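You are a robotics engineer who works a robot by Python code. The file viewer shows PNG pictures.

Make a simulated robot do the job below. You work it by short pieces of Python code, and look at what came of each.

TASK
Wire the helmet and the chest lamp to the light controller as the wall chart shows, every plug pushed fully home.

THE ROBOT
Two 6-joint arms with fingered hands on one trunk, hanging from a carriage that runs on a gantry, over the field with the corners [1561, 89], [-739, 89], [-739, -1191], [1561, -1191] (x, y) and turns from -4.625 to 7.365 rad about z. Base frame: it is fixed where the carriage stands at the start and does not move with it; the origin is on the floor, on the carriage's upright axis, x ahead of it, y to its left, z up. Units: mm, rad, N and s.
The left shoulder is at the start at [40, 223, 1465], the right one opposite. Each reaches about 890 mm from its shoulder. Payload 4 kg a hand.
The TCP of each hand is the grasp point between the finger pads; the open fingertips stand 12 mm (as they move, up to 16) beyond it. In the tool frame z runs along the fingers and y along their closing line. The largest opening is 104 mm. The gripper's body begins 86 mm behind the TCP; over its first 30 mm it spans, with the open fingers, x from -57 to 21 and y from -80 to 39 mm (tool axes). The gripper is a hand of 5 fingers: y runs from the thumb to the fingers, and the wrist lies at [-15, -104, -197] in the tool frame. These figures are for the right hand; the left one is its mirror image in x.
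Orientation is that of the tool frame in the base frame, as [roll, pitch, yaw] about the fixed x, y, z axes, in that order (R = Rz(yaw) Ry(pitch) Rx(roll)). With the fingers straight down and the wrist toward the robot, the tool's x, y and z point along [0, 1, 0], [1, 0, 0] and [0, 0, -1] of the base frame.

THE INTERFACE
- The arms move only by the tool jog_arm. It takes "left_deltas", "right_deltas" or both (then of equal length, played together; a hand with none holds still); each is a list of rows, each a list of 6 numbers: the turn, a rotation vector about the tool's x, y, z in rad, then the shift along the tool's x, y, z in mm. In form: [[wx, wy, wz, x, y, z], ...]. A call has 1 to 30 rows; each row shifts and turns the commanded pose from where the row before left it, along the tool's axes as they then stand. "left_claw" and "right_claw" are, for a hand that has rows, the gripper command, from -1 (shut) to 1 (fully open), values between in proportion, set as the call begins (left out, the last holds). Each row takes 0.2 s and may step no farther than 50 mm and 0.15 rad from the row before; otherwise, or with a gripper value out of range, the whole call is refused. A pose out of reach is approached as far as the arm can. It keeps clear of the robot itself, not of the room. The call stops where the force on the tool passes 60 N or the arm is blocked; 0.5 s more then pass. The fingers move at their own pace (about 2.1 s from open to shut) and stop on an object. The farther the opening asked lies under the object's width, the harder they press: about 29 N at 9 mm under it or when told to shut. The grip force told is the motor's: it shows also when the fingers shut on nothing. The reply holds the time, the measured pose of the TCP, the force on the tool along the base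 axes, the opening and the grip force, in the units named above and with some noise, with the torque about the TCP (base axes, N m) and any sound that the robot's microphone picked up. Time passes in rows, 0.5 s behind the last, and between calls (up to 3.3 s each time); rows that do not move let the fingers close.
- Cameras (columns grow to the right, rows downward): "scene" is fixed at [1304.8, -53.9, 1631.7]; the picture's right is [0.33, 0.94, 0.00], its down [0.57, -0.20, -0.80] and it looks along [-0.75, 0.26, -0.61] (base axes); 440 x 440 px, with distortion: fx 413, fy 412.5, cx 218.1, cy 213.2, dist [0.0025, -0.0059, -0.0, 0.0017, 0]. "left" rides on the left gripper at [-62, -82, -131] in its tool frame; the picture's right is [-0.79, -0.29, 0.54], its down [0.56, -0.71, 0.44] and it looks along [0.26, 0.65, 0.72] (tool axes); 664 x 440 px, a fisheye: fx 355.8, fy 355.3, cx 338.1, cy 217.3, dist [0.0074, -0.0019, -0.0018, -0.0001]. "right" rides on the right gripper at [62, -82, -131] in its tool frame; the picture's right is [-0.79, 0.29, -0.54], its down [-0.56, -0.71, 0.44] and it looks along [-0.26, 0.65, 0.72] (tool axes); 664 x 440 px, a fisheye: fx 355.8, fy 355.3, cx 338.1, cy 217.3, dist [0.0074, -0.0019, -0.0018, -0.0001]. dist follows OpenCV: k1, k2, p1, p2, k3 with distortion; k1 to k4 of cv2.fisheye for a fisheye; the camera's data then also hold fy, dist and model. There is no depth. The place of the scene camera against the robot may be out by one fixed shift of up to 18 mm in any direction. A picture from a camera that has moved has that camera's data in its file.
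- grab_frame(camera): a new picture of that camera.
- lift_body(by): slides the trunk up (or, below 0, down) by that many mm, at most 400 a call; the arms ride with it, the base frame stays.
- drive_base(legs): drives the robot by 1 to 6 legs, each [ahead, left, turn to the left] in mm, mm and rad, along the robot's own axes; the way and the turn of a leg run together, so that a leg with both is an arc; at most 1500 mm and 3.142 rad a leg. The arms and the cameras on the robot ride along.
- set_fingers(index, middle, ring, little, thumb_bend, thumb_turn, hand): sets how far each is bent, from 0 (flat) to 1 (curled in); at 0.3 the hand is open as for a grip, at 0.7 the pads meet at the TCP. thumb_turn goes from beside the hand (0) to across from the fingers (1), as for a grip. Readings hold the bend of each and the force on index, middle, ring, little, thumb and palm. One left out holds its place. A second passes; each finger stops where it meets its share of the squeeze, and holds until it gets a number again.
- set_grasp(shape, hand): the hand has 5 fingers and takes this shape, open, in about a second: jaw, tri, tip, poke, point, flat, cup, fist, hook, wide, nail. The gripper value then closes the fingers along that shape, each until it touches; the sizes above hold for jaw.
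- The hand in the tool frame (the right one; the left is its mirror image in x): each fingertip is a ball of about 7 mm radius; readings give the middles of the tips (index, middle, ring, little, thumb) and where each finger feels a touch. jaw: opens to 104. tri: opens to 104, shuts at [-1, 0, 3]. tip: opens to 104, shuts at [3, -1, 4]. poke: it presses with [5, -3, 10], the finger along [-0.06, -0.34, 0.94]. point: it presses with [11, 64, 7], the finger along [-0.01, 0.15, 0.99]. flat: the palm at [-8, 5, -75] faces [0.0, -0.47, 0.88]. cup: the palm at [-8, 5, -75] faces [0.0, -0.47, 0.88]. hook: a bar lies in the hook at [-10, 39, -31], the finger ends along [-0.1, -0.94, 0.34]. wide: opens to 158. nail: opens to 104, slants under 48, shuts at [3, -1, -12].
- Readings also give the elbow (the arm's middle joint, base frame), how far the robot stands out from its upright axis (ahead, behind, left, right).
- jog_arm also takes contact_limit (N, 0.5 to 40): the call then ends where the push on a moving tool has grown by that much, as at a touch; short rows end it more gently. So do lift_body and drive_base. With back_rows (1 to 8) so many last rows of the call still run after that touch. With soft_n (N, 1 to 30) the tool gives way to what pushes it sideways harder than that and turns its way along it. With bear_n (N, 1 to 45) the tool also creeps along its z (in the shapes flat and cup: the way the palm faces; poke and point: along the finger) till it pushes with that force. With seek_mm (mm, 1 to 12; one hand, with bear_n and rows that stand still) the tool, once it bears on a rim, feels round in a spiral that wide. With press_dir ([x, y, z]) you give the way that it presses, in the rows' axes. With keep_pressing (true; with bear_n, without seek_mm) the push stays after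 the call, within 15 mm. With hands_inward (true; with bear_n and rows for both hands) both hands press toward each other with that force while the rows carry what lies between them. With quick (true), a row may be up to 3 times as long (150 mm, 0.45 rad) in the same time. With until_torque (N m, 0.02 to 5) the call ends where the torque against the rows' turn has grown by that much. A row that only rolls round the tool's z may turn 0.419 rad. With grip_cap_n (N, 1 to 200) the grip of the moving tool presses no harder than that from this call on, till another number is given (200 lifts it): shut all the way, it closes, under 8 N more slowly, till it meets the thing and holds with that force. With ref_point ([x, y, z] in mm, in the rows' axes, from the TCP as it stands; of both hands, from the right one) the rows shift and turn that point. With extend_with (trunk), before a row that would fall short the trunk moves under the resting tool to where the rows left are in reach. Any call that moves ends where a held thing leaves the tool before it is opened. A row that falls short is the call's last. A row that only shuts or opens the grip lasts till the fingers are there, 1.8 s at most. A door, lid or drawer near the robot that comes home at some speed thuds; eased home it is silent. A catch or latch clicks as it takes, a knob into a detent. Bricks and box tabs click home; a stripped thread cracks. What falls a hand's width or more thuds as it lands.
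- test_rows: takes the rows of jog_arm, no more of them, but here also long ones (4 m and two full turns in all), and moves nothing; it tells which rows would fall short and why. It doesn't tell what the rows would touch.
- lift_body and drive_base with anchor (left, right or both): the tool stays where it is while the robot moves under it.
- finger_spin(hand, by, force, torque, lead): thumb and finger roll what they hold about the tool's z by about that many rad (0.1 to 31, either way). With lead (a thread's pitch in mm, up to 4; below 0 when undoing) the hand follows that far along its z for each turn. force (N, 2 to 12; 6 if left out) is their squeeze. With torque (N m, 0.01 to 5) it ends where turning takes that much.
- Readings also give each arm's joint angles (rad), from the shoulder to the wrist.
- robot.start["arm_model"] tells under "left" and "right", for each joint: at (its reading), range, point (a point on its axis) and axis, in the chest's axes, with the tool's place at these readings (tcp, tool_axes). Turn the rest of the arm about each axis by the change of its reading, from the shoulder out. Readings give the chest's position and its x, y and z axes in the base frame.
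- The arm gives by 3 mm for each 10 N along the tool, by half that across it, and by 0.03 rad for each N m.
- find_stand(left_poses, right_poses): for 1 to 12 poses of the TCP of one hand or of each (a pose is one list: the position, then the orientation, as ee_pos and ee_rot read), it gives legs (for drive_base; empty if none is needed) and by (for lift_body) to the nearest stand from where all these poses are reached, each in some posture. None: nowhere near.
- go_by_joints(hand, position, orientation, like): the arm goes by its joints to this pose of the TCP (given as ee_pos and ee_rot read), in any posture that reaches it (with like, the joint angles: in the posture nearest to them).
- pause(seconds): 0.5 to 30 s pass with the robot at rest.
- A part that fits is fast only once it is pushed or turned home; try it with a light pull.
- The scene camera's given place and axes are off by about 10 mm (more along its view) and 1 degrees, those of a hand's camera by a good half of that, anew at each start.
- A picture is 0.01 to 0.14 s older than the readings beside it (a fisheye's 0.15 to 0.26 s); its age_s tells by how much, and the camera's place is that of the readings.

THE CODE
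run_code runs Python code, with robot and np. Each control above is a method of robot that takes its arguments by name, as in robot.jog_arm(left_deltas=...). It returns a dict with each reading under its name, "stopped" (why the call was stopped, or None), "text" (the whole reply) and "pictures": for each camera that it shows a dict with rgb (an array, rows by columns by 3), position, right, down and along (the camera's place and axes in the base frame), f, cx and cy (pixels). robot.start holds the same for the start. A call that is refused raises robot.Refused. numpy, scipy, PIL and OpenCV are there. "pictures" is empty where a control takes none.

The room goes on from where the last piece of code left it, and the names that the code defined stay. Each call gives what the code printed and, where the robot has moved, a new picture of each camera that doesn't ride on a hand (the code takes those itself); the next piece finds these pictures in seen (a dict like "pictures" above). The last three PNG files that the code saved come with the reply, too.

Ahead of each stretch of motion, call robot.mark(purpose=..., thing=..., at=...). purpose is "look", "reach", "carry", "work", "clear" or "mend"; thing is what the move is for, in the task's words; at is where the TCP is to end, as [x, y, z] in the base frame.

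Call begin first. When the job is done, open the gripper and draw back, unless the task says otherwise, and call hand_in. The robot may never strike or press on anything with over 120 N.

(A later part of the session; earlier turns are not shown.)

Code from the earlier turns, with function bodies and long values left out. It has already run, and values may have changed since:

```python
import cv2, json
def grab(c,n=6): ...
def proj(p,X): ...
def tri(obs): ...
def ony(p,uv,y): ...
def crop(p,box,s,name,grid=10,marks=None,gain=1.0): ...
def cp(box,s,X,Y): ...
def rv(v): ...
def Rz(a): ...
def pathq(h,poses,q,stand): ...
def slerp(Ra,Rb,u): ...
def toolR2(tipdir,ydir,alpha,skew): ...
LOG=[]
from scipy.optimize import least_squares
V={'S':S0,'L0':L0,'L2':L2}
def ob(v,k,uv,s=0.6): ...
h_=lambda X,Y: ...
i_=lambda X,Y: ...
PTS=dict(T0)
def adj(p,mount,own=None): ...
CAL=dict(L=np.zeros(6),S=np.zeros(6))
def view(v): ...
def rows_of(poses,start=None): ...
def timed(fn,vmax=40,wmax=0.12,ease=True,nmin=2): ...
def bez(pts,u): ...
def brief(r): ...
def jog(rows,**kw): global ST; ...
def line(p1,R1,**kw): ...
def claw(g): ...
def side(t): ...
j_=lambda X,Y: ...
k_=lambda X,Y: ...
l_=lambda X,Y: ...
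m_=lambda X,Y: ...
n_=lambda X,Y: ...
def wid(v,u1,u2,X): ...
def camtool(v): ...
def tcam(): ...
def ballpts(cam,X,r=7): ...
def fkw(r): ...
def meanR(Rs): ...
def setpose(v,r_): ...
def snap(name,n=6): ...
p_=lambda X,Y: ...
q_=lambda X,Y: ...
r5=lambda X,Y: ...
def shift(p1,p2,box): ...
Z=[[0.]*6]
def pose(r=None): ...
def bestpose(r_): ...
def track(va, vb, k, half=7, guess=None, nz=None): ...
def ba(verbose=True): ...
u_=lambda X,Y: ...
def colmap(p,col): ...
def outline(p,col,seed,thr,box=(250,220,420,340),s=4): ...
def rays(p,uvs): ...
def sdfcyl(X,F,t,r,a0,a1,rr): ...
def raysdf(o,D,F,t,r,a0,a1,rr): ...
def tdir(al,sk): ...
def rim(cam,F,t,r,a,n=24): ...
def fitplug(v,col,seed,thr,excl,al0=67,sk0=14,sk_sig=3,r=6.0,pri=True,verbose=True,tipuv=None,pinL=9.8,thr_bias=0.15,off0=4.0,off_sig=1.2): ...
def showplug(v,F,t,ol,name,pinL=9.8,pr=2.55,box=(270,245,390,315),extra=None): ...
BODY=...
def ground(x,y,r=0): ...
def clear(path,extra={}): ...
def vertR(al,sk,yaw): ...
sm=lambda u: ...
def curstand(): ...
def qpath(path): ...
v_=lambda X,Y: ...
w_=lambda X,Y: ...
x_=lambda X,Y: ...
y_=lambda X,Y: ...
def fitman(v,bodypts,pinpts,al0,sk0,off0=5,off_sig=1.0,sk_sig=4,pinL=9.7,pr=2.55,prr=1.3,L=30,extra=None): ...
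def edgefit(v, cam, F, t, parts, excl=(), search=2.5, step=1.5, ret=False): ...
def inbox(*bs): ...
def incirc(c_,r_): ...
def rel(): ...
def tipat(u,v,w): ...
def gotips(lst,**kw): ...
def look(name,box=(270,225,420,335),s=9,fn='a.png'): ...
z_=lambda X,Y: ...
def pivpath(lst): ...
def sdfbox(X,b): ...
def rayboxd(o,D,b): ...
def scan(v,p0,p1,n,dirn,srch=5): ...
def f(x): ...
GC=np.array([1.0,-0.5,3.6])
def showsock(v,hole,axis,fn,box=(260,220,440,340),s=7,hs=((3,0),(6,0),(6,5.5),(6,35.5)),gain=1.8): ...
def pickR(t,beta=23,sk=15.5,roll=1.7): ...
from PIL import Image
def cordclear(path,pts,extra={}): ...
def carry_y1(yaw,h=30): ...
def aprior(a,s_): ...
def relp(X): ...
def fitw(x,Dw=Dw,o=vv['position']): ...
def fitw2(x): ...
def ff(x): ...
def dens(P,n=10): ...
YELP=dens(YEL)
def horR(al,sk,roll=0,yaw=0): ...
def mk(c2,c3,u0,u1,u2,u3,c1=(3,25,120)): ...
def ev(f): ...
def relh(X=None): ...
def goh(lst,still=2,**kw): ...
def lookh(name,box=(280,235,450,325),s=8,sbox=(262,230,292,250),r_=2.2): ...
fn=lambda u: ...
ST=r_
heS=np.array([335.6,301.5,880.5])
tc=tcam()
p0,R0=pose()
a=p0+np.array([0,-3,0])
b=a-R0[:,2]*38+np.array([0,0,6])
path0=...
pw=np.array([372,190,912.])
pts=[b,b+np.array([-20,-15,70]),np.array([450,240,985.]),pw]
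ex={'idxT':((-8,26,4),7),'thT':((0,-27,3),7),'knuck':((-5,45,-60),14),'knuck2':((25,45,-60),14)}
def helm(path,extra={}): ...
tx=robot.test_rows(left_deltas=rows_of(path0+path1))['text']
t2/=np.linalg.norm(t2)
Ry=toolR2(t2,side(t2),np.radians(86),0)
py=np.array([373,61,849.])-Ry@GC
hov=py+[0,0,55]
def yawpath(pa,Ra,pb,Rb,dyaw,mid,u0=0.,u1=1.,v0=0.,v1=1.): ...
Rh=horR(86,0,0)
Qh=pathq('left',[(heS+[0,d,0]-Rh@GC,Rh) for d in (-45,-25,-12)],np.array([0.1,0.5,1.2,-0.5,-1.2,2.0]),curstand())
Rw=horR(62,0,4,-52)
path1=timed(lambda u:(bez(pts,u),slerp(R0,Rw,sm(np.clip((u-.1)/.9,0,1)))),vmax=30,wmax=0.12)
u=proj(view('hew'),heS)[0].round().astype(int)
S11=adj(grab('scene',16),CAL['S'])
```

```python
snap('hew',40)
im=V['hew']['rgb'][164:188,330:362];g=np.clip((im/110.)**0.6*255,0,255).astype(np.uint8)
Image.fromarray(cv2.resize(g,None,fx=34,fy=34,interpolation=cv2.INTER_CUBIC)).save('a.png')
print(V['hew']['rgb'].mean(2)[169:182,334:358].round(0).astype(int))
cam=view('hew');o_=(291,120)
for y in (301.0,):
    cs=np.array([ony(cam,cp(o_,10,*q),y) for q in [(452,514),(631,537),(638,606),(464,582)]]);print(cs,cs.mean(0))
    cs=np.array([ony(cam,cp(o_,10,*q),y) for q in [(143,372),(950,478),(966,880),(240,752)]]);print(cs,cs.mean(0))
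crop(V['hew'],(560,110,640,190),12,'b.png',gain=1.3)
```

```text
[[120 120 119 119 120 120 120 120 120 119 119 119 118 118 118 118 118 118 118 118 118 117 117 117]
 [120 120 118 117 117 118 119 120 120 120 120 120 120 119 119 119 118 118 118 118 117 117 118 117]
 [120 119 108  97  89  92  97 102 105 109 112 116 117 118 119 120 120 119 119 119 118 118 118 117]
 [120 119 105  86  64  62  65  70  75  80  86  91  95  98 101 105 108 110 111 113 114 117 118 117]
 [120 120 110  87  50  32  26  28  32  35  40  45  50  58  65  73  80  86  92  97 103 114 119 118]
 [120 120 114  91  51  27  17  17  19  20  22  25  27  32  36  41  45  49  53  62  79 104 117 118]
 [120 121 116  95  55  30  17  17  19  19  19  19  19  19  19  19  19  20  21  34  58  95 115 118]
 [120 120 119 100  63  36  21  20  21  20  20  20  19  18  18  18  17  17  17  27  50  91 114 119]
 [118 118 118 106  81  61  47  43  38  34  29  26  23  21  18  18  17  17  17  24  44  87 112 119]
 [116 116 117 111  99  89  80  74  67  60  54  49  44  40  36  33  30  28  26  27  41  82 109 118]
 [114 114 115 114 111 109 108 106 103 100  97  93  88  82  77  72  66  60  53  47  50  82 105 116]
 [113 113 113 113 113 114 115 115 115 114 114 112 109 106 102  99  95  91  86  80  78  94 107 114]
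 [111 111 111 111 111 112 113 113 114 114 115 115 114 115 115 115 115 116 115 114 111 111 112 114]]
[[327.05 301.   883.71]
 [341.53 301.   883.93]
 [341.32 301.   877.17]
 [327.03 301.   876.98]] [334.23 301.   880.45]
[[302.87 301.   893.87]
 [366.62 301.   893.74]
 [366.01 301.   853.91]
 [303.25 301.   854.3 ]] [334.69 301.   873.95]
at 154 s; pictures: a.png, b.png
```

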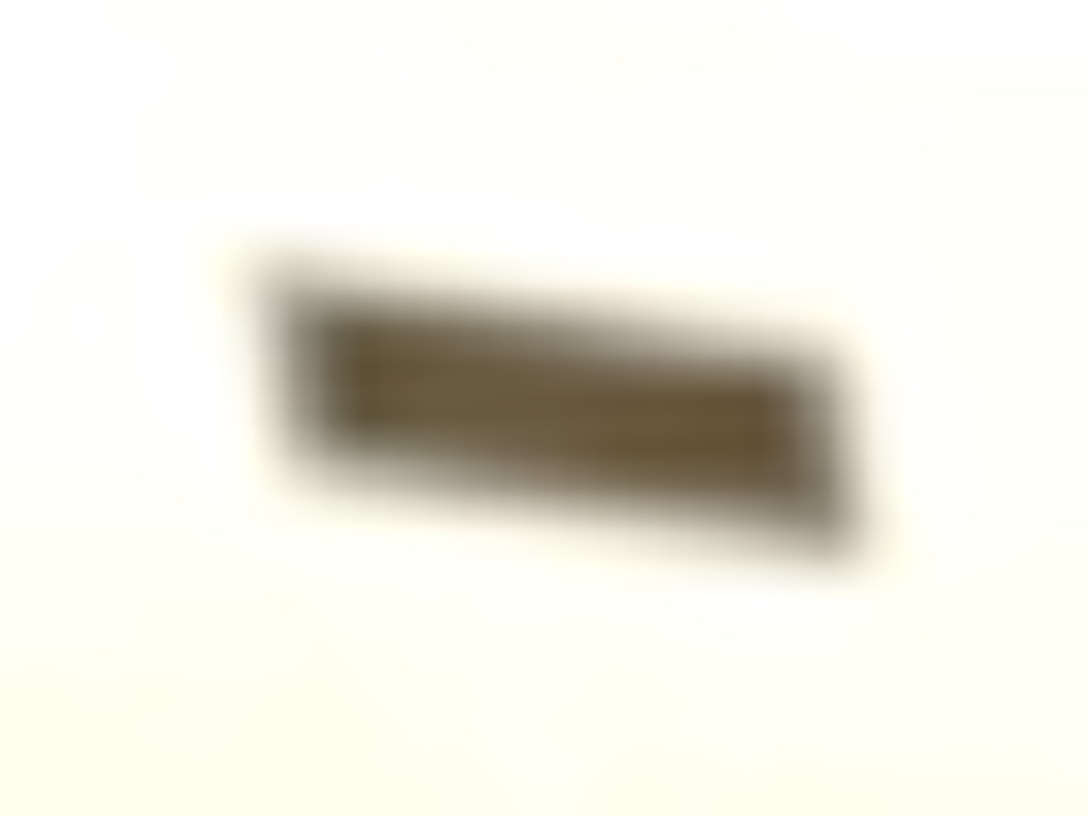

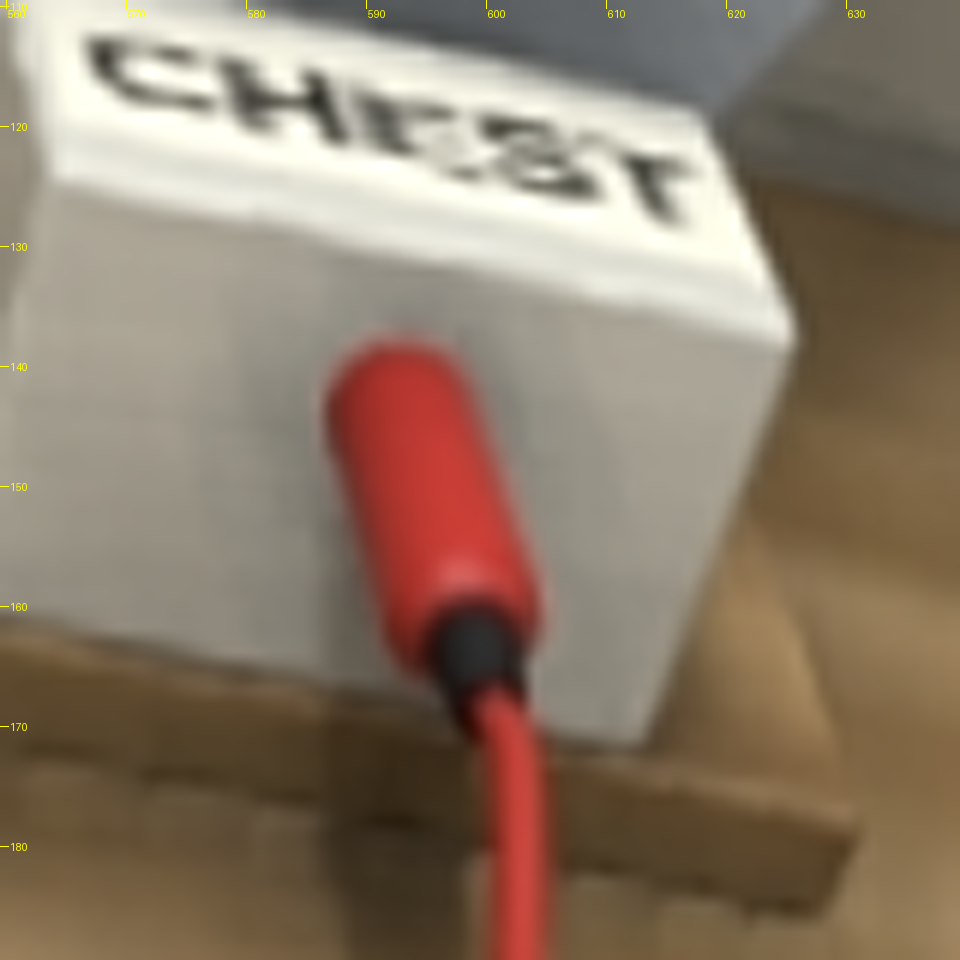

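```python
p0,R0=pose()
dy=np.arctan2(t2[1],t2[0])-np.radians(38)
hov=py+[0,0,45]
path2=timed(yawpath(p0,R0,hov,Ry,dy,[np.array([372,110,930.])],v1=.5),vmax=30,wmax=0.14)
print(len(path2),clear(path2,ex));tx=robot.test_rows(left_deltas=rows_of(path2))['text'];print(tx[:200])
if tx.startswith('every'):
    r=jog(rows_of(path2)+Z*2)
    snap('y2hov',16)
    Image.fromarray(np.clip(V['y2hov']['rgb']*1.2,0,255).astype(np.uint8)).save('b.png')
    u=proj(view('y2hov'),[372,58,846])[0].round().astype(int)
    crop(V['y2hov'],(u[0]-60,u[1]-45,u[0]+60,u[1]+45),11,'a.png',gain=1.3);print(u)
```

```text
21 {'cam': (np.float64(188.8), 20), 'thumbIP': (np.float64(71.6), 20), 'thumbB': (np.float64(125.1), 20), 'idxPIP': (np.float64(81.1), 20), 'idxDIP': (np.float64(64.0), 20), 'ring': (np.float64(81.1), 20), 'little': (np.float64(85.2), 0), 'littleM': (np.float64(114.6), 0), 'wrist': (np.float64(177.2), 0), 'cuff': (np.float64(145.3), 0), 'idxT': (np.float64(47.0), 20), 'thT': (np.float64(47.5), 20), 'knuck': (np.float64(103.7), 20), 'knuck2': (np.float64(101.6), 20)}
every row is in reach
left fingertips at the last pose, as now bent (base frame): [[391.0, 44.0, 894.0], [398.0, 61.0, 893.0], [376.0, 91.0, 951.0], [379.0, 107.0, 957.0], [349.0, 70.0, 895.0]]
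{'stopped': None, 'time_s': 158.4, 'left_ee_pos': [372.3, 61.3, 896.9], 'left_ee_rot': [-3.141, 0.07, 1.197], 'left_wrist_force': [0.0, -0.2, -0.1], 'left_wrist_torque': [-0.01, -0.02, -0.01], 'left_finger_gap': 31.6, 'left_finger_force': 0.0, 'left_finger forces': [0.0, 0.0, 0.1, 0.0, 0.0, 0.1], 'left_joint angles': [-0.278, 0.925, 0.0, 1.669, 1.557, -1.447, -1.655], 'chest position': [716.8, -328.8, 1423.7]} tips [-7.8, 24.2, 3.8] [1.1, -24.7, 3.3]
EXTRA ['left_mean force: [0.2, 0.25, 0.14]', 'right_mean force: [0.03, 0.28, -0.6]', "left joints allow a turn about the tool's z of: [0.524, -3.84]"]
[378 310]
at 158 s; pictures: scene, b.png, a.png
```

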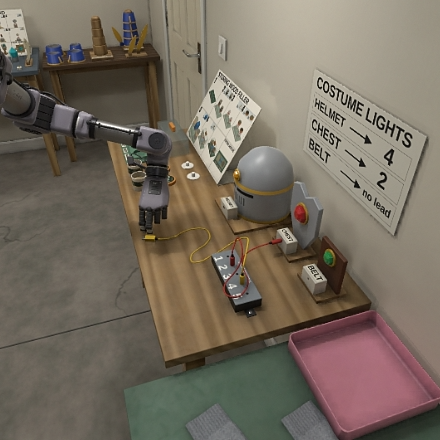

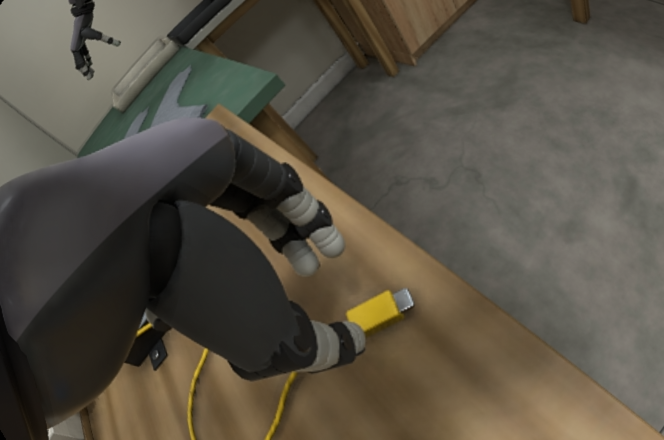

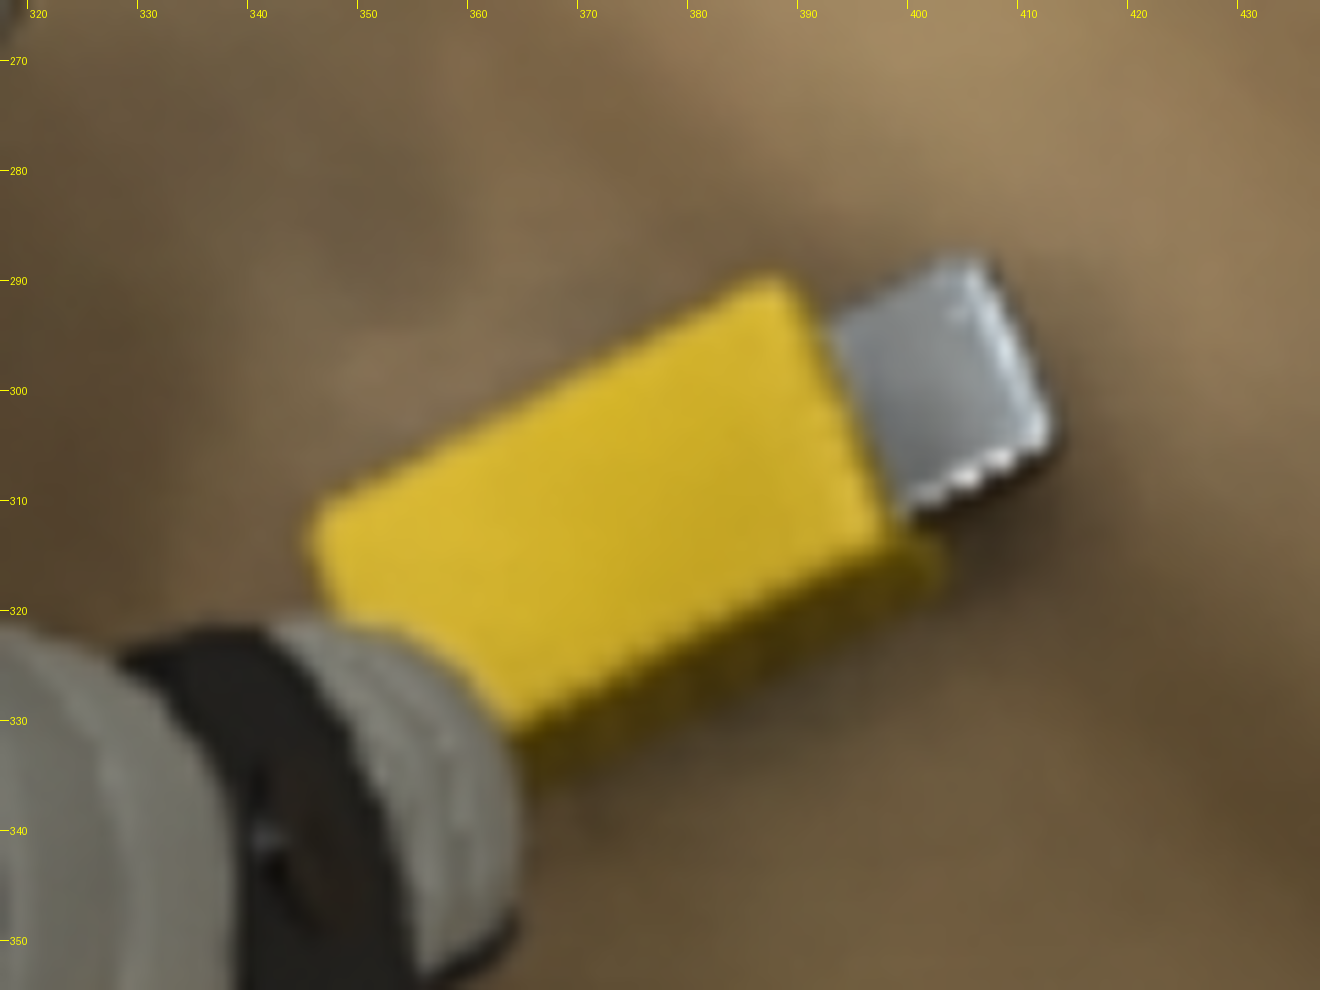

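```python
def sdfbox(X,c,Rb,h,rr):
    q=np.abs((X-c)@Rb)-(np.array(h)-rr)
    return np.linalg.norm(np.maximum(q,0),axis=-1)+np.minimum(q.max(-1),0)-rr
def raybox(o,D,c,Rb,h,rr):
    s0=D@(c-o);ss=s0[:,None]+np.linspace(-22,22,441)[None]
    return sdfbox(o+ss[...,None]*D[:,None],c,Rb,h,rr).min(1)
def rayline(o,D,a,d):
    n=np.cross(D,d);n/=np.linalg.norm(n,axis=1)[:,None];return n@(a-o)
cam=view('y2hov');o_=(318,265);o=cam['position']
sil=rays(cam,[cp(o_,11,*q) for q in [(400,462),(550,382),(700,302),(760,274),(306,540),(325,600),(600,762),(750,690),(900,618),(947,570),(790,279)]])
ne=rays(cam,[cp(o_,11,*q) for q in [(560,705),(700,636),(860,558)]])
fe=rays(cam,[cp(o_,11,*q) for q in [(818,320),(855,415),(890,505)]])
sh=rays(cam,[cp(o_,11,*q) for q in [(870,300),(940,262),(995,265),(1030,340),(1062,430),(1040,475),(950,520)]])
def fb(x):
    t=np.array([np.cos(x[2]),np.sin(x[2]),0]);sd=side(t);Rb=np.c_[t,sd,[0,0,1.]];L,W,H,SL,SW=x[3:8];F=np.array([x[0],x[1],840.2+H/2])
    return np.r_[raybox(o,sil,F-t*L/2,Rb,(L/2,W/2,H/2),1.2)/.25,rayline(o,ne,F-sd*(W/2-.35)+[0,0,H/2-.35],t)/.3,rayline(o,fe,F-t*.35+[0,0,H/2-.35],sd)/.3,raybox(o,sh,F+t*(SL/2-1),Rb,(SL/2+1,SW/2,2.25),.8)/.3,(H-12)/.5]
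s=least_squares(fb,[367.5,46.5,np.arctan2(t2[1],t2[0]),29,17,12,9,12],x_scale=[1,1,.05,1,1,1,1,1]);print(s.x,np.degrees(s.x[2]),s.fun.round(1),np.sqrt(np.diag(np.linalg.inv(s.jac.T@s.jac))))
t2=np.array([np.cos(s.x[2]),np.sin(s.x[2]),0]);F2=np.array([s.x[0],s.x[1],846.2]);DIM=s.x[3:8]
for r_ in LOG:
    if r_['left_shape']=='tri': print(r_['left_finger_gap'],r_['left_fingertips'],r_['left_finger forces'])
```

```text
[365.7   47.46  -1.99  30.89  17.36  11.07   8.64  12.02] -114.09492094903416 [-0.5  0.4  1.   0.5  0.1 -0.1 -0.2 -0.4 -0.4 -2.3 -2.1 -0.6 -0.3 -0.3 -1.6 -1.6 -1.7 -0.2  0.   0.3  0.3 -0.6  0.   0.  -1.9] [0.17 0.12 0.01 0.25 0.21 0.36 0.23 0.32]
21.1 [[-7.4, 18.6, 4.2], [10.5, 17.6, 4.4], [25.5, -7.3, -55.7], [42.2, -10.2, -61.9], [0.0, -19.2, 3.1]] [0.0, 0.1, 0.0, 0.0, 0.0, 0.0]
4.0 [[-6.3, 8.3, 2.9], [10.6, 9.4, 4.4], [26.0, -7.2, -58.0], [40.9, -10.1, -63.9], [0.1, -10.1, 3.6]] [10.4, 12.9, 0.0, 0.0, 23.6, 0.0]
2.4 [[-6.3, 8.3, 2.9], [10.6, 9.4, 4.4], [25.9, -5.3, -65.1], [42.7, -8.2, -70.1], [1.1, -9.5, 3.7]] [15.8, 17.1, 0.0, 0.0, 32.2, 0.0]
2.4 [[-6.2, 7.3, 3.3], [10.6, 9.4, 4.4], [27.1, -4.2, -65.7], [42.7, -6.5, -70.2], [1.9, -10.4, 3.0]] [14.4, 18.0, 0.0, 0.0, 34.0, 0.0]
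39.6 [[-8.1, 26.7, 4.6], [9.7, 26.7, 4.5], [26.0, -7.6, -56.4], [42.3, -10.4, -62.1], [0.3, -28.0, 3.1]] [0.0, 0.1, 0.0, 0.0, 0.0, 0.0]
27.2 [[-6.4, 20.1, 3.9], [9.7, 19.8, 3.4], [25.7, -6.6, -54.3], [41.4, -10.2, -62.1], [0.3, -20.8, 2.4]] [0.0, 0.0, 0.1, 0.0, 0.1, 0.1]
3.2 [[-5.1, 9.6, 3.2], [10.0, 6.9, 5.0], [25.6, -7.3, -58.9], [42.8, -9.9, -64.1], [-0.2, -13.2, 3.4]] [4.0, 3.8, 0.0, 0.0, 8.0, 0.0]
0.9 [[-6.1, 8.5, 4.0], [9.9, 6.0, 4.7], [27.0, -5.6, -65.6], [43.0, -8.3, -69.8], [1.3, -11.0, 3.1]] [13.4, 15.3, 0.0, 0.1, 30.0, 0.0]
1.0 [[-5.8, 7.3, 3.1], [10.0, 6.4, 4.4], [27.0, -5.6, -65.6], [43.0, -8.3, -69.8], [2.1, -11.3, 1.9]] [18.1, 17.6, 0.1, 0.0, 34.3, 0.1]
37.3 [[-8.2, 25.9, 4.3], [9.7, 25.3, 4.5], [25.7, -7.3, -55.1], [41.8, -9.5, -61.6], [0.4, -25.6, 3.1]] [0.0, 0.0, 0.1, 0.1, 0.0, 0.1]
37.3 [[-8.2, 25.9, 4.3], [9.7, 25.3, 4.5], [25.7, -7.3, -55.1], [41.8, -9.5, -61.6], [0.4, -25.6, 3.1]] [0.0, 0.1, 0.0, 0.1, 0.0, 0.1]
23.5 [[-7.1, 20.5, 3.6], [9.5, 19.2, 3.8], [25.6, -6.9, -54.9], [42.7, -10.0, -62.7], [0.2, -19.7, 3.7]] [0.0, 0.0, 0.1, 0.0, 0.0, 0.0]
3.1 [[-5.9, 8.5, 3.7], [9.9, 8.7, 4.8], [25.8, -6.4, -61.4], [41.4, -10.3, -66.8], [-0.1, -9.6, 3.0]] [14.6, 13.1, 0.1, 0.0, 25.5, 0.1]
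2.8 [[-5.6, 7.2, 4.7], [9.9, 8.7, 4.8], [26.8, -5.4, -65.6], [42.5, -7.9, -71.7], [2.1, -10.4, 1.5]] [17.7, 14.2, 0.0, 0.0, 32.8, 0.1]
2.8 [[-5.6, 7.2, 4.7], [9.9, 8.7, 4.8], [26.8, -5.4, -65.6], [42.5, -7.9, -71.7], [2.1, -10.4, 1.5]] [16.5, 15.1, 0.0, 0.1, 30.3, 0.0]
2.6 [[-5.9, 4.5, 2.3], [9.9, 8.7, 4.8], [26.8, -5.4, -65.6], [42.5, -7.9, -71.7], [4.6, -11.1, 1.8]] [21.2, 15.5, 0.0, 0.0, 30.2, 0.1]
32.7 [[-8.4, 26.5, 4.2], [10.0, 23.4, 3.9], [25.6, -7.1, -55.7], [41.8, -10.0, -62.0], [1.1, -24.7, 3.3]] [0.0, 0.0, 0.0, 0.0, 0.0, 0.0]
31.6 [[-7.8, 24.2, 3.8], [10.0, 23.4, 3.9], [26.3, -6.5, -55.7], [41.8, -10.0, -62.0], [1.1, -24.7, 3.3]] [0.0, 0.1, 0.0, 0.0, 0.0, 0.0]
31.6 [[-7.8, 24.2, 3.8], [10.0, 23.4, 3.9], [26.3, -6.5, -55.7], [41.8, -10.0, -62.0], [1.1, -24.7, 3.3]] [0.0, 0.0, 0.1, 0.0, 0.0, 0.1]
at 158 s; pictures: none, as the robot has not moved
```

```python
Ry=rv(t2*np.radians(-1.2))@toolR2(t2,side(t2),np.radians(84),0)
I0,M0,T0=np.array([-7.3,20,3.9]),np.array([10,20,4.2]),np.array([0.4,-20,3.2])
print('heights',(Ry@I0)[2],(Ry@M0)[2],(Ry@T0)[2])
Ry=rv(t2*np.radians(1.5))@toolR2(t2,side(t2),np.radians(84),0)
print('heights',(Ry@I0)[2],(Ry@M0)[2],(Ry@T0)[2])
```

```text
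heights -3.5337427100942422 -5.6399796593346005 -2.8047259146145564
heights -2.5909710132912442 -4.69694808330659 -3.746715535918144
at 158 s; pictures: none, as the robot has not moved
```

```python
Ry=rv(t2*np.radians(1.0))@toolR2(t2,side(t2),np.radians(86),0)
G2=np.array([1.0,-0.2,3.7])
want=F2-t2*18;want[2]=840.2+8.3
py=want-Ry@G2
p0,R0=pose();tgt=py+[0,0,3.5]
robot.mark(purpose='reach',thing='yellow lead helmet plug',at=py.round(0).tolist())
path=[(p0+(tgt-p0)*np.array([min(1,u*1.6),min(1,u*1.6),u]),slerp(R0,Ry,min(1,u*2))) for u in (.1,.3,.55,.78,.93,1)]
r=jog(rows_of(path)+Z*2,left_claw=claw(28))
def tipsw():
    pn,Rn=pose();ft=np.array(ST['left_fingertips']);out=[]
    for i in (0,1,4):
        d=pn+Rn@ft[i]-F2;out.append([d@t2,d@side(t2),d[2]+846.2-840.2])
    return np.array(out)
print(tipsw())
snap('y2down');cam=view('y2down')
def boxpts(F,t,up=np.array([0,0,1.]),L=30.5,W=17.3,H=11.6,SL=8.8):
    sd=np.cross(up,t);sd/=np.linalg.norm(sd);up=np.cross(t,sd)
    return np.array([F-t*a+sd*b*W/2+up*c*H/2 for a in (0,L) for b in (-1,1) for c in (-1,1)]+[F+t*SL+sd*b*6+up*c*2.25 for b in (-1,1) for c in (-1,1)])
crop(V['y2down'],(270,225,410,335),9,'a.png',gain=1.4,marks=proj(cam,boxpts(F2,t2)))
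```

```text
{'stopped': None, 'time_s': 160.0, 'left_ee_pos': [372.8, 62.7, 855.3], 'left_ee_rot': [3.123, 0.069, 1.15], 'left_wrist_force': [-0.5, -0.8, -1.0], 'left_wrist_torque': [0.0, -0.02, 0.0], 'left_finger_gap': 26.9, 'left_finger_force': 0.1, 'left_finger forces': [0.0, 0.0, 0.0, 0.1, 0.0, 0.0], 'left_joint angles': [-0.162, 0.768, 0.0, 1.492, 1.419, -1.557, -1.798], 'chest position': [716.9, -328.9, 1423.7]} tips [-7.0, 20.8, 3.5] [0.4, -21.5, 2.5]
EXTRA ['left_mean force: [-0.3, 0.24, -0.24]', 'right_mean force: [-0.28, 0.17, -0.13]', "left joints allow a turn about the tool's z of: [0.524, -4.014]"]
[[-10.47  20.72  13.04]
 [-27.84  20.34  10.62]
 [-17.86 -21.59  12.75]]
at 160 s; pictures: scene, a.png
```

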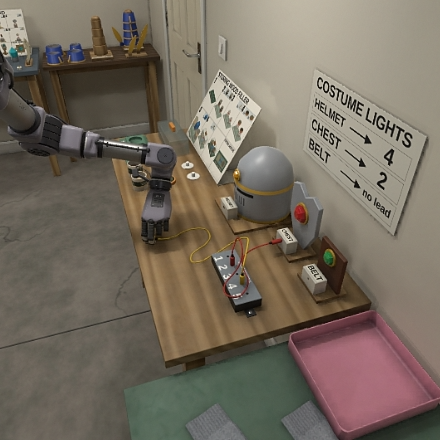

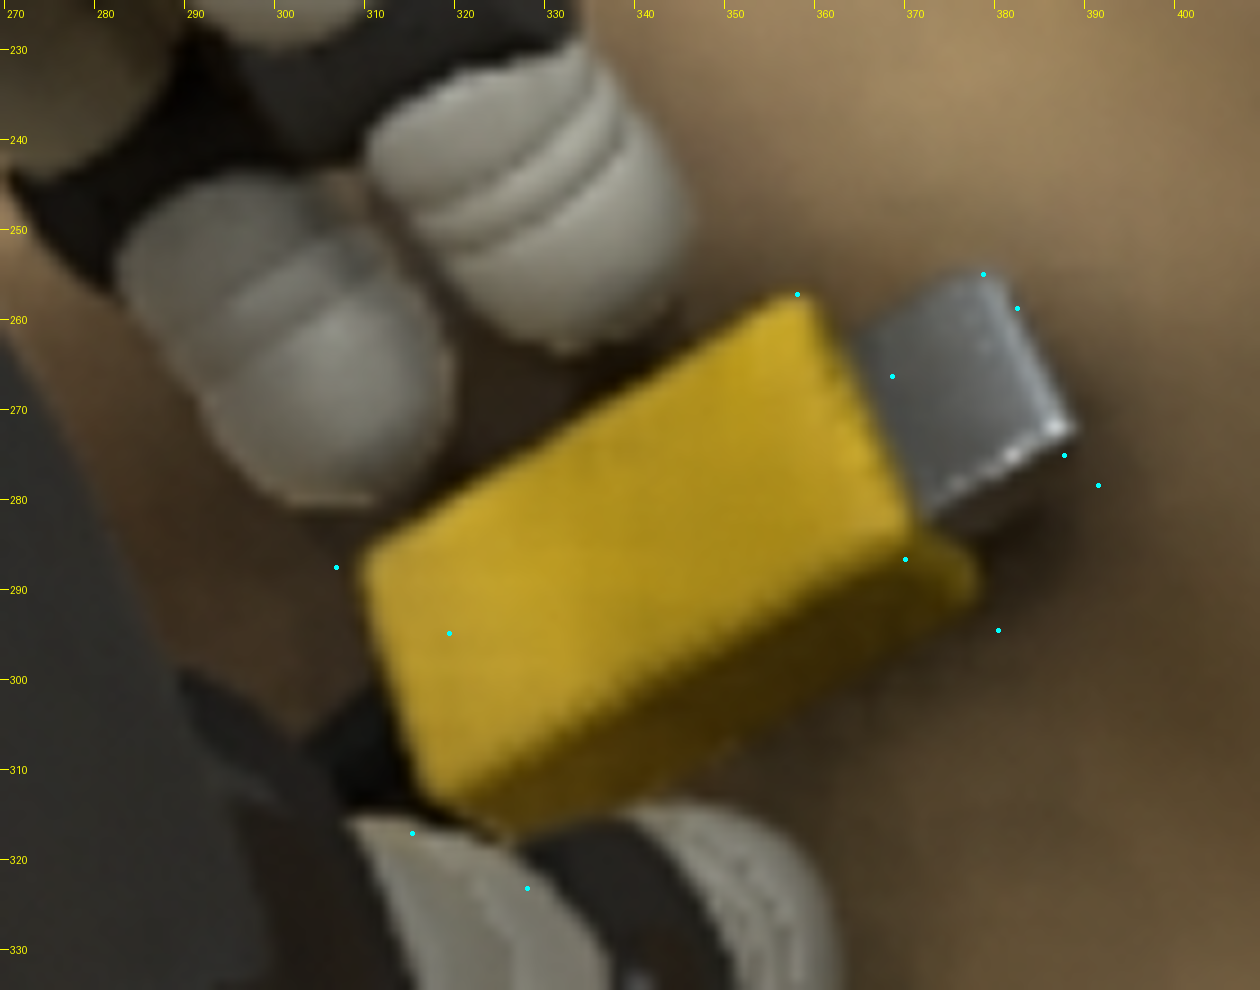

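```python
crop(V['hew'],(300,0,400,60),12,'a.png',gain=1.3)
crop(S11,(222,160,256,200),25,'b.png',gain=1.3,grid=5)
o_=(270,225);cam=view('y2down');o=cam['position']
sil=rays(cam,[cp(o_,9,*q) for q in [(400,534),(550,440),(700,345),(770,301),(810,293),(358,570),(385,690),(418,785),(700,765),(850,680),(940,626),(982,585)]])
ne=rays(cam,[cp(o_,9,*q) for q in [(500,770),(650,678),(860,556)]])
fe=rays(cam,[cp(o_,9,*q) for q in [(836,335),(875,420),(915,505)]])
sh=rays(cam,[cp(o_,9,*q) for q in [(880,318),(950,276),(1000,275),(1040,355),(1078,430)]])
def fb(x):
    t=np.array([np.cos(x[2]),np.sin(x[2]),0]);sd=side(t);Rb=np.c_[t,sd,[0,0,1.]];L,W,H,SL,SW,rr=x[3:9];F=np.array([x[0],x[1],840.2+H/2+x[9]])
    return np.r_[raybox(o,sil,F-t*L/2,Rb,(L/2,W/2,H/2),rr)/.25,rayline(o,ne,F-sd*(W/2-.3*rr)+[0,0,H/2-.3*rr],t)/.4,rayline(o,fe,F-t*.1*rr+[0,0,H/2-.6*rr],sd)/.4,raybox(o,sh,F+t*(SL/2-1),Rb,(SL/2+1,SW/2,2.25),.8)/.3,(H-12)/.5,(rr-1.3)/.3,(SW-12)/.3,x[9]/.7]
s=least_squares(fb,[365.7,47.5,np.arctan2(t2[1],t2[0]),30,17,12,9,12,1.3,0],x_scale=[1,1,.05,1,1,1,1,1,1,1]);print(s.x,np.degrees(s.x[2]),s.fun.round(1))
```

```text
[366.78  46.04  -1.96  31.2   17.16  11.62   8.23  11.96   1.66  -0.05] -112.52481650296333 [ 0.   0.2  0.3  0.3 -0.3 -0.6  0.5 -0.1 -0.2  0.3  0.2 -1.2 -0.3  0.1 -0.3 -0.5 -0.5 -0.8 -0.1 -0.4  0.5 -0.3 -0.2 -0.8  1.2 -0.1 -0.1]
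at 160 s; pictures: a.png, b.png
```

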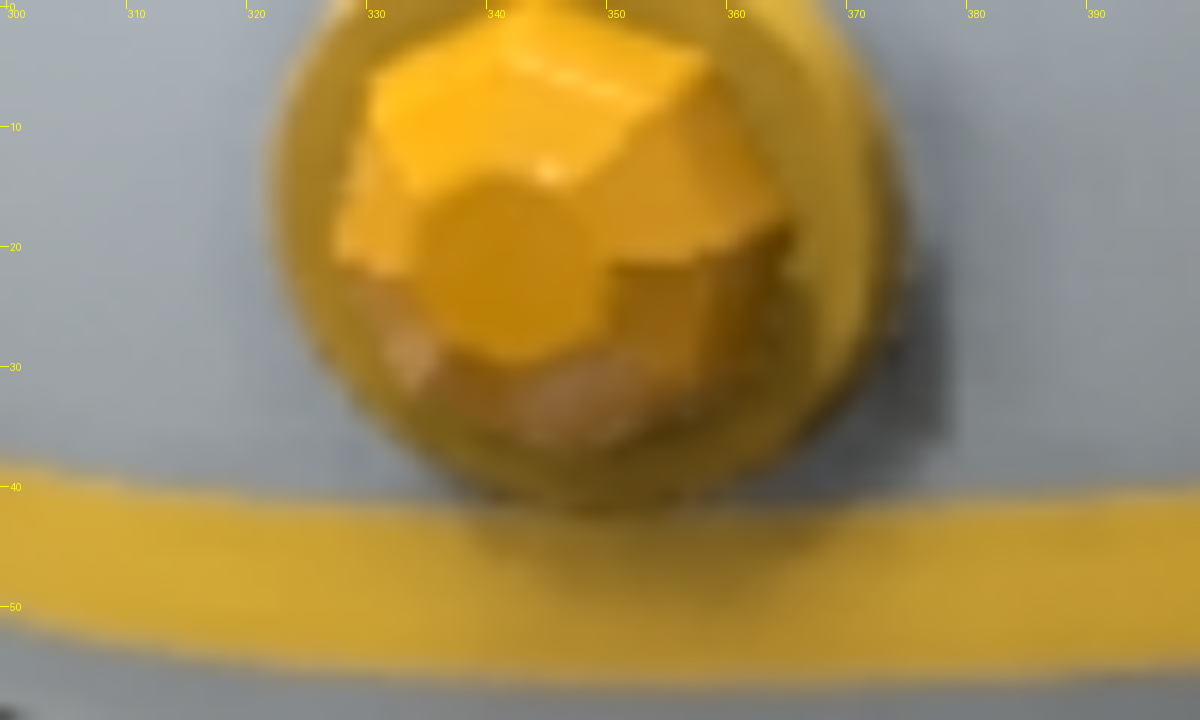

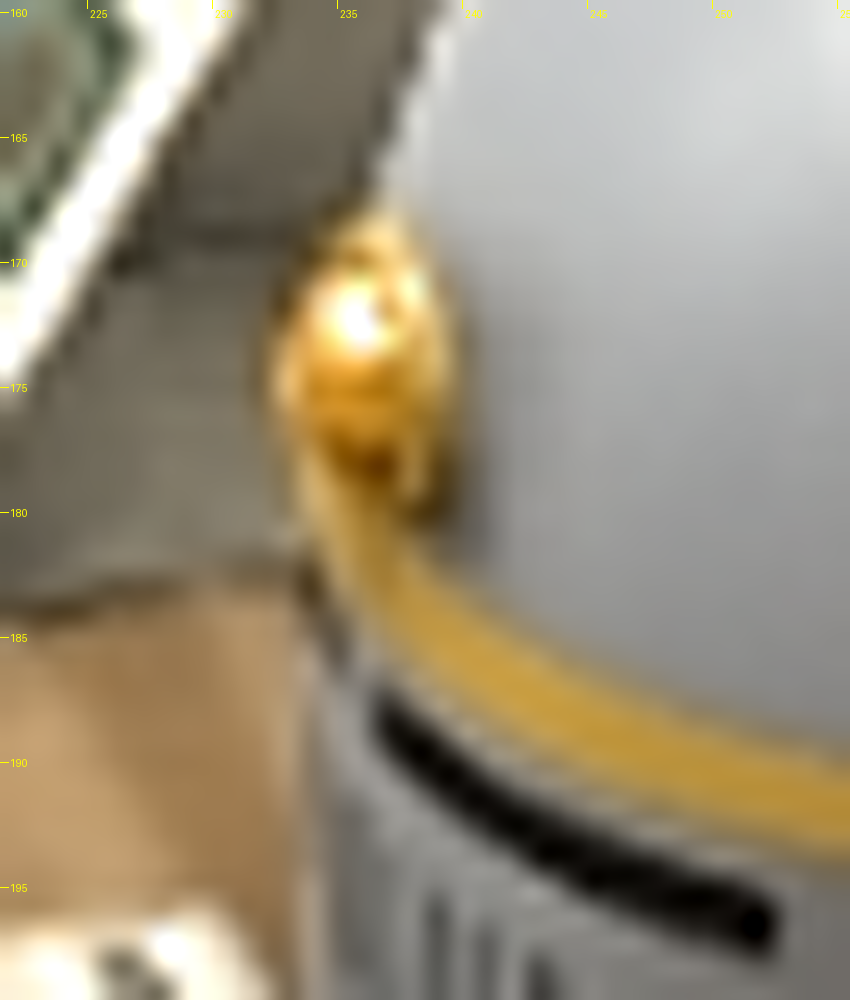

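```python
print(tri([(view('hew'),(341.4,21.7)),(S11,(233.2,174.5))]))
t2=np.array([np.cos(np.radians(-113)),np.sin(np.radians(-113)),0]);F2=np.array([366.7,46.2,846.1])
print(tipsw())
Ry=rv(t2*np.radians(1.2))@toolR2(t2,side(t2),np.radians(88.5),0)
want=F2-t2*18.0+side(t2)*0.2;want[2]=840.2+9.6
py=want-Ry@G2
p0,R0=pose()
dn=(R0.T@np.array([0,0,-1.])).tolist()
r=jog(rows_of([(p0*(1-u)+py*u,slerp(R0,Ry,u)) for u in (.5,1)])+Z*4,bear_n=2.5,press_dir=dn)
print(tipsw())
```

```text
(array([334.65, 331.27, 989.3 ]), [0.4211289633296594, 0.4211289633295169])
[[-10.84  19.51  13.14]
 [-28.22  19.46  10.72]
 [-19.04 -22.65  12.85]]
{'stopped': None, 'time_s': 161.4, 'left_ee_pos': [373.3, 62.5, 851.7], 'left_ee_rot': [3.126, 0.031, 1.169], 'left_wrist_force': [-0.8, -0.7, 2.7], 'left_wrist_torque': [0.03, 0.12, 0.01], 'left_finger_gap': 27.4, 'left_finger_force': 0.1, 'left_finger forces': [0.0, 0.2, 0.0, 0.0, 3.0, 0.0], 'left_joint angles': [-0.202, 0.785, 0.0, 1.513, 1.449, -1.487, -1.812], 'chest position': [716.7, -328.8, 1423.7]} tips [-7.0, 20.8, 3.5] [0.4, -21.5, 2.5]
EXTRA ['left_mean force: [-0.56, 0.08, 2.91]', 'left_touch: [-, -, -, -, [-4.2, -25.1, 11.7]]', 'right_mean force: [-0.38, -0.19, -0.26]', "left joints allow a turn about the tool's z of: [0.698, -4.189]"]
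[[-10.81  20.63   9.21]
 [-28.27  20.25   7.48]
 [-18.2  -21.68   9.28]]
at 161 s; pictures: scene
```

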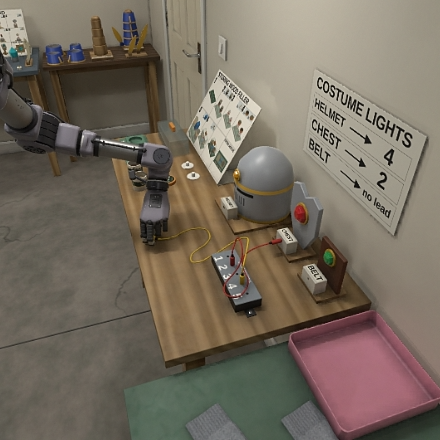

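```python
p0,R0=pose()
dn=(R0.T@np.array([0,0,-1.])).tolist()
r=jog(rows_of([(p0+t2*1.3,R0)])+Z*6,bear_n=2,press_dir=dn,left_claw=-1,grip_cap_n=15)
print(tipsw());snap('y2shut');cam=view('y2shut')
crop(V['y2shut'],(270,225,410,335),9,'a.png',gain=1.4,marks=proj(cam,boxpts(F2,t2,L=31)))
```

```text
{'stopped': None, 'time_s': 163.2, 'left_ee_pos': [372.7, 60.5, 851.5], 'left_ee_rot': [3.121, 0.029, 1.17], 'left_wrist_force': [0.0, -0.4, 3.1], 'left_wrist_torque': [-0.02, 0.03, 0.01], 'left_finger_gap': 11.4, 'left_finger_force': 15.3, 'left_finger forces': [7.4, 7.0, 0.0, 0.1, 16.9, 0.0], 'left_joint angles': [-0.204, 0.787, 0.0, 1.513, 1.452, -1.487, -1.815], 'chest position': [716.8, -328.8, 1423.8]} tips [-5.7, 11.2, 4.0] [-0.1, -15.5, 2.0]
EXTRA ['left_mean force: [-0.38, -0.08, 1.96]', 'left_touch: [[-5.7, 6.2, 3.8], [9.6, 5.9, 3.3], -, -, [0.3, -11.5, 4.0]]', 'right_mean force: [-0.08, 0.05, 0.04]', "left joints allow a turn about the tool's z of: [0.698, -4.189]"]
[[-10.63  11.11   8.5 ]
 [-26.93  10.6    8.43]
 [-16.27 -15.63   9.81]]
at 163 s; pictures: scene, a.png
```

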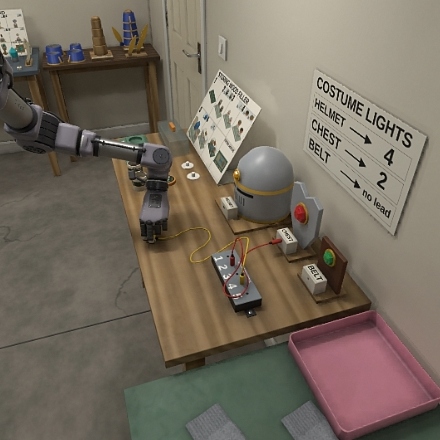

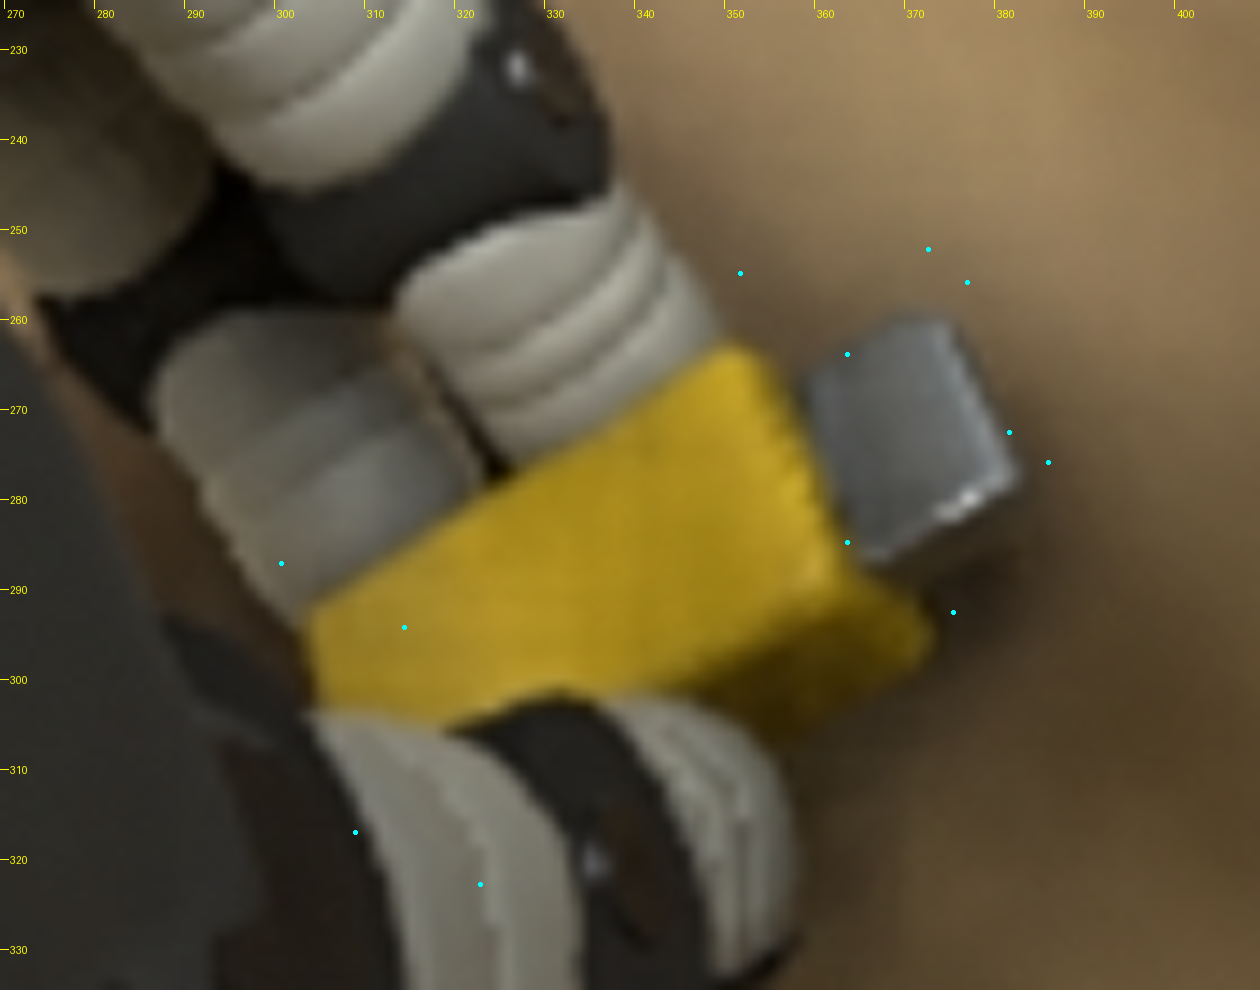

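```python
p0,R0=pose()
robot.mark(purpose='carry',thing='yellow lead helmet plug',at=[335,263,884])
r=jog(Z*1+rows_of([(p0+np.array([0,0,z]),R0) for z in (3,10,20)])+Z*2,left_claw=-1,grip_cap_n=200)
snap('y2lift',12)
crop(V['y2lift'],(270,235,400,325),10,'a.png',gain=1.4)
```

```text
{'stopped': None, 'time_s': 164.6, 'left_ee_pos': [373.2, 61.2, 870.3], 'left_ee_rot': [3.121, 0.027, 1.17], 'left_wrist_force': [-1.7, 0.2, -0.6], 'left_wrist_torque': [-0.01, -0.01, -0.04], 'left_finger_gap': 8.2, 'left_finger_force': 29.2, 'left_finger forces': [15.1, 13.4, 0.0, 0.0, 28.4, 0.0], 'left_joint angles': [-0.241, 0.845, 0.0, 1.58, 1.506, -1.466, -1.772], 'chest position': [716.9, -328.9, 1423.7]} tips [-5.8, 10.0, 3.6] [-0.2, -15.1, 1.6]
EXTRA ['left_mean force: [0.17, -0.18, -0.06]', 'left_touch: [[-6.3, 5.5, 3.5], [10.3, 6.6, 3.5], -, -, [1.0, -10.2, 3.2]]', 'right_mean force: [0.37, 0.6, -0.13]', "left joints allow a turn about the tool's z of: [0.698, -4.014]"]
at 165 s; pictures: scene, a.png
```

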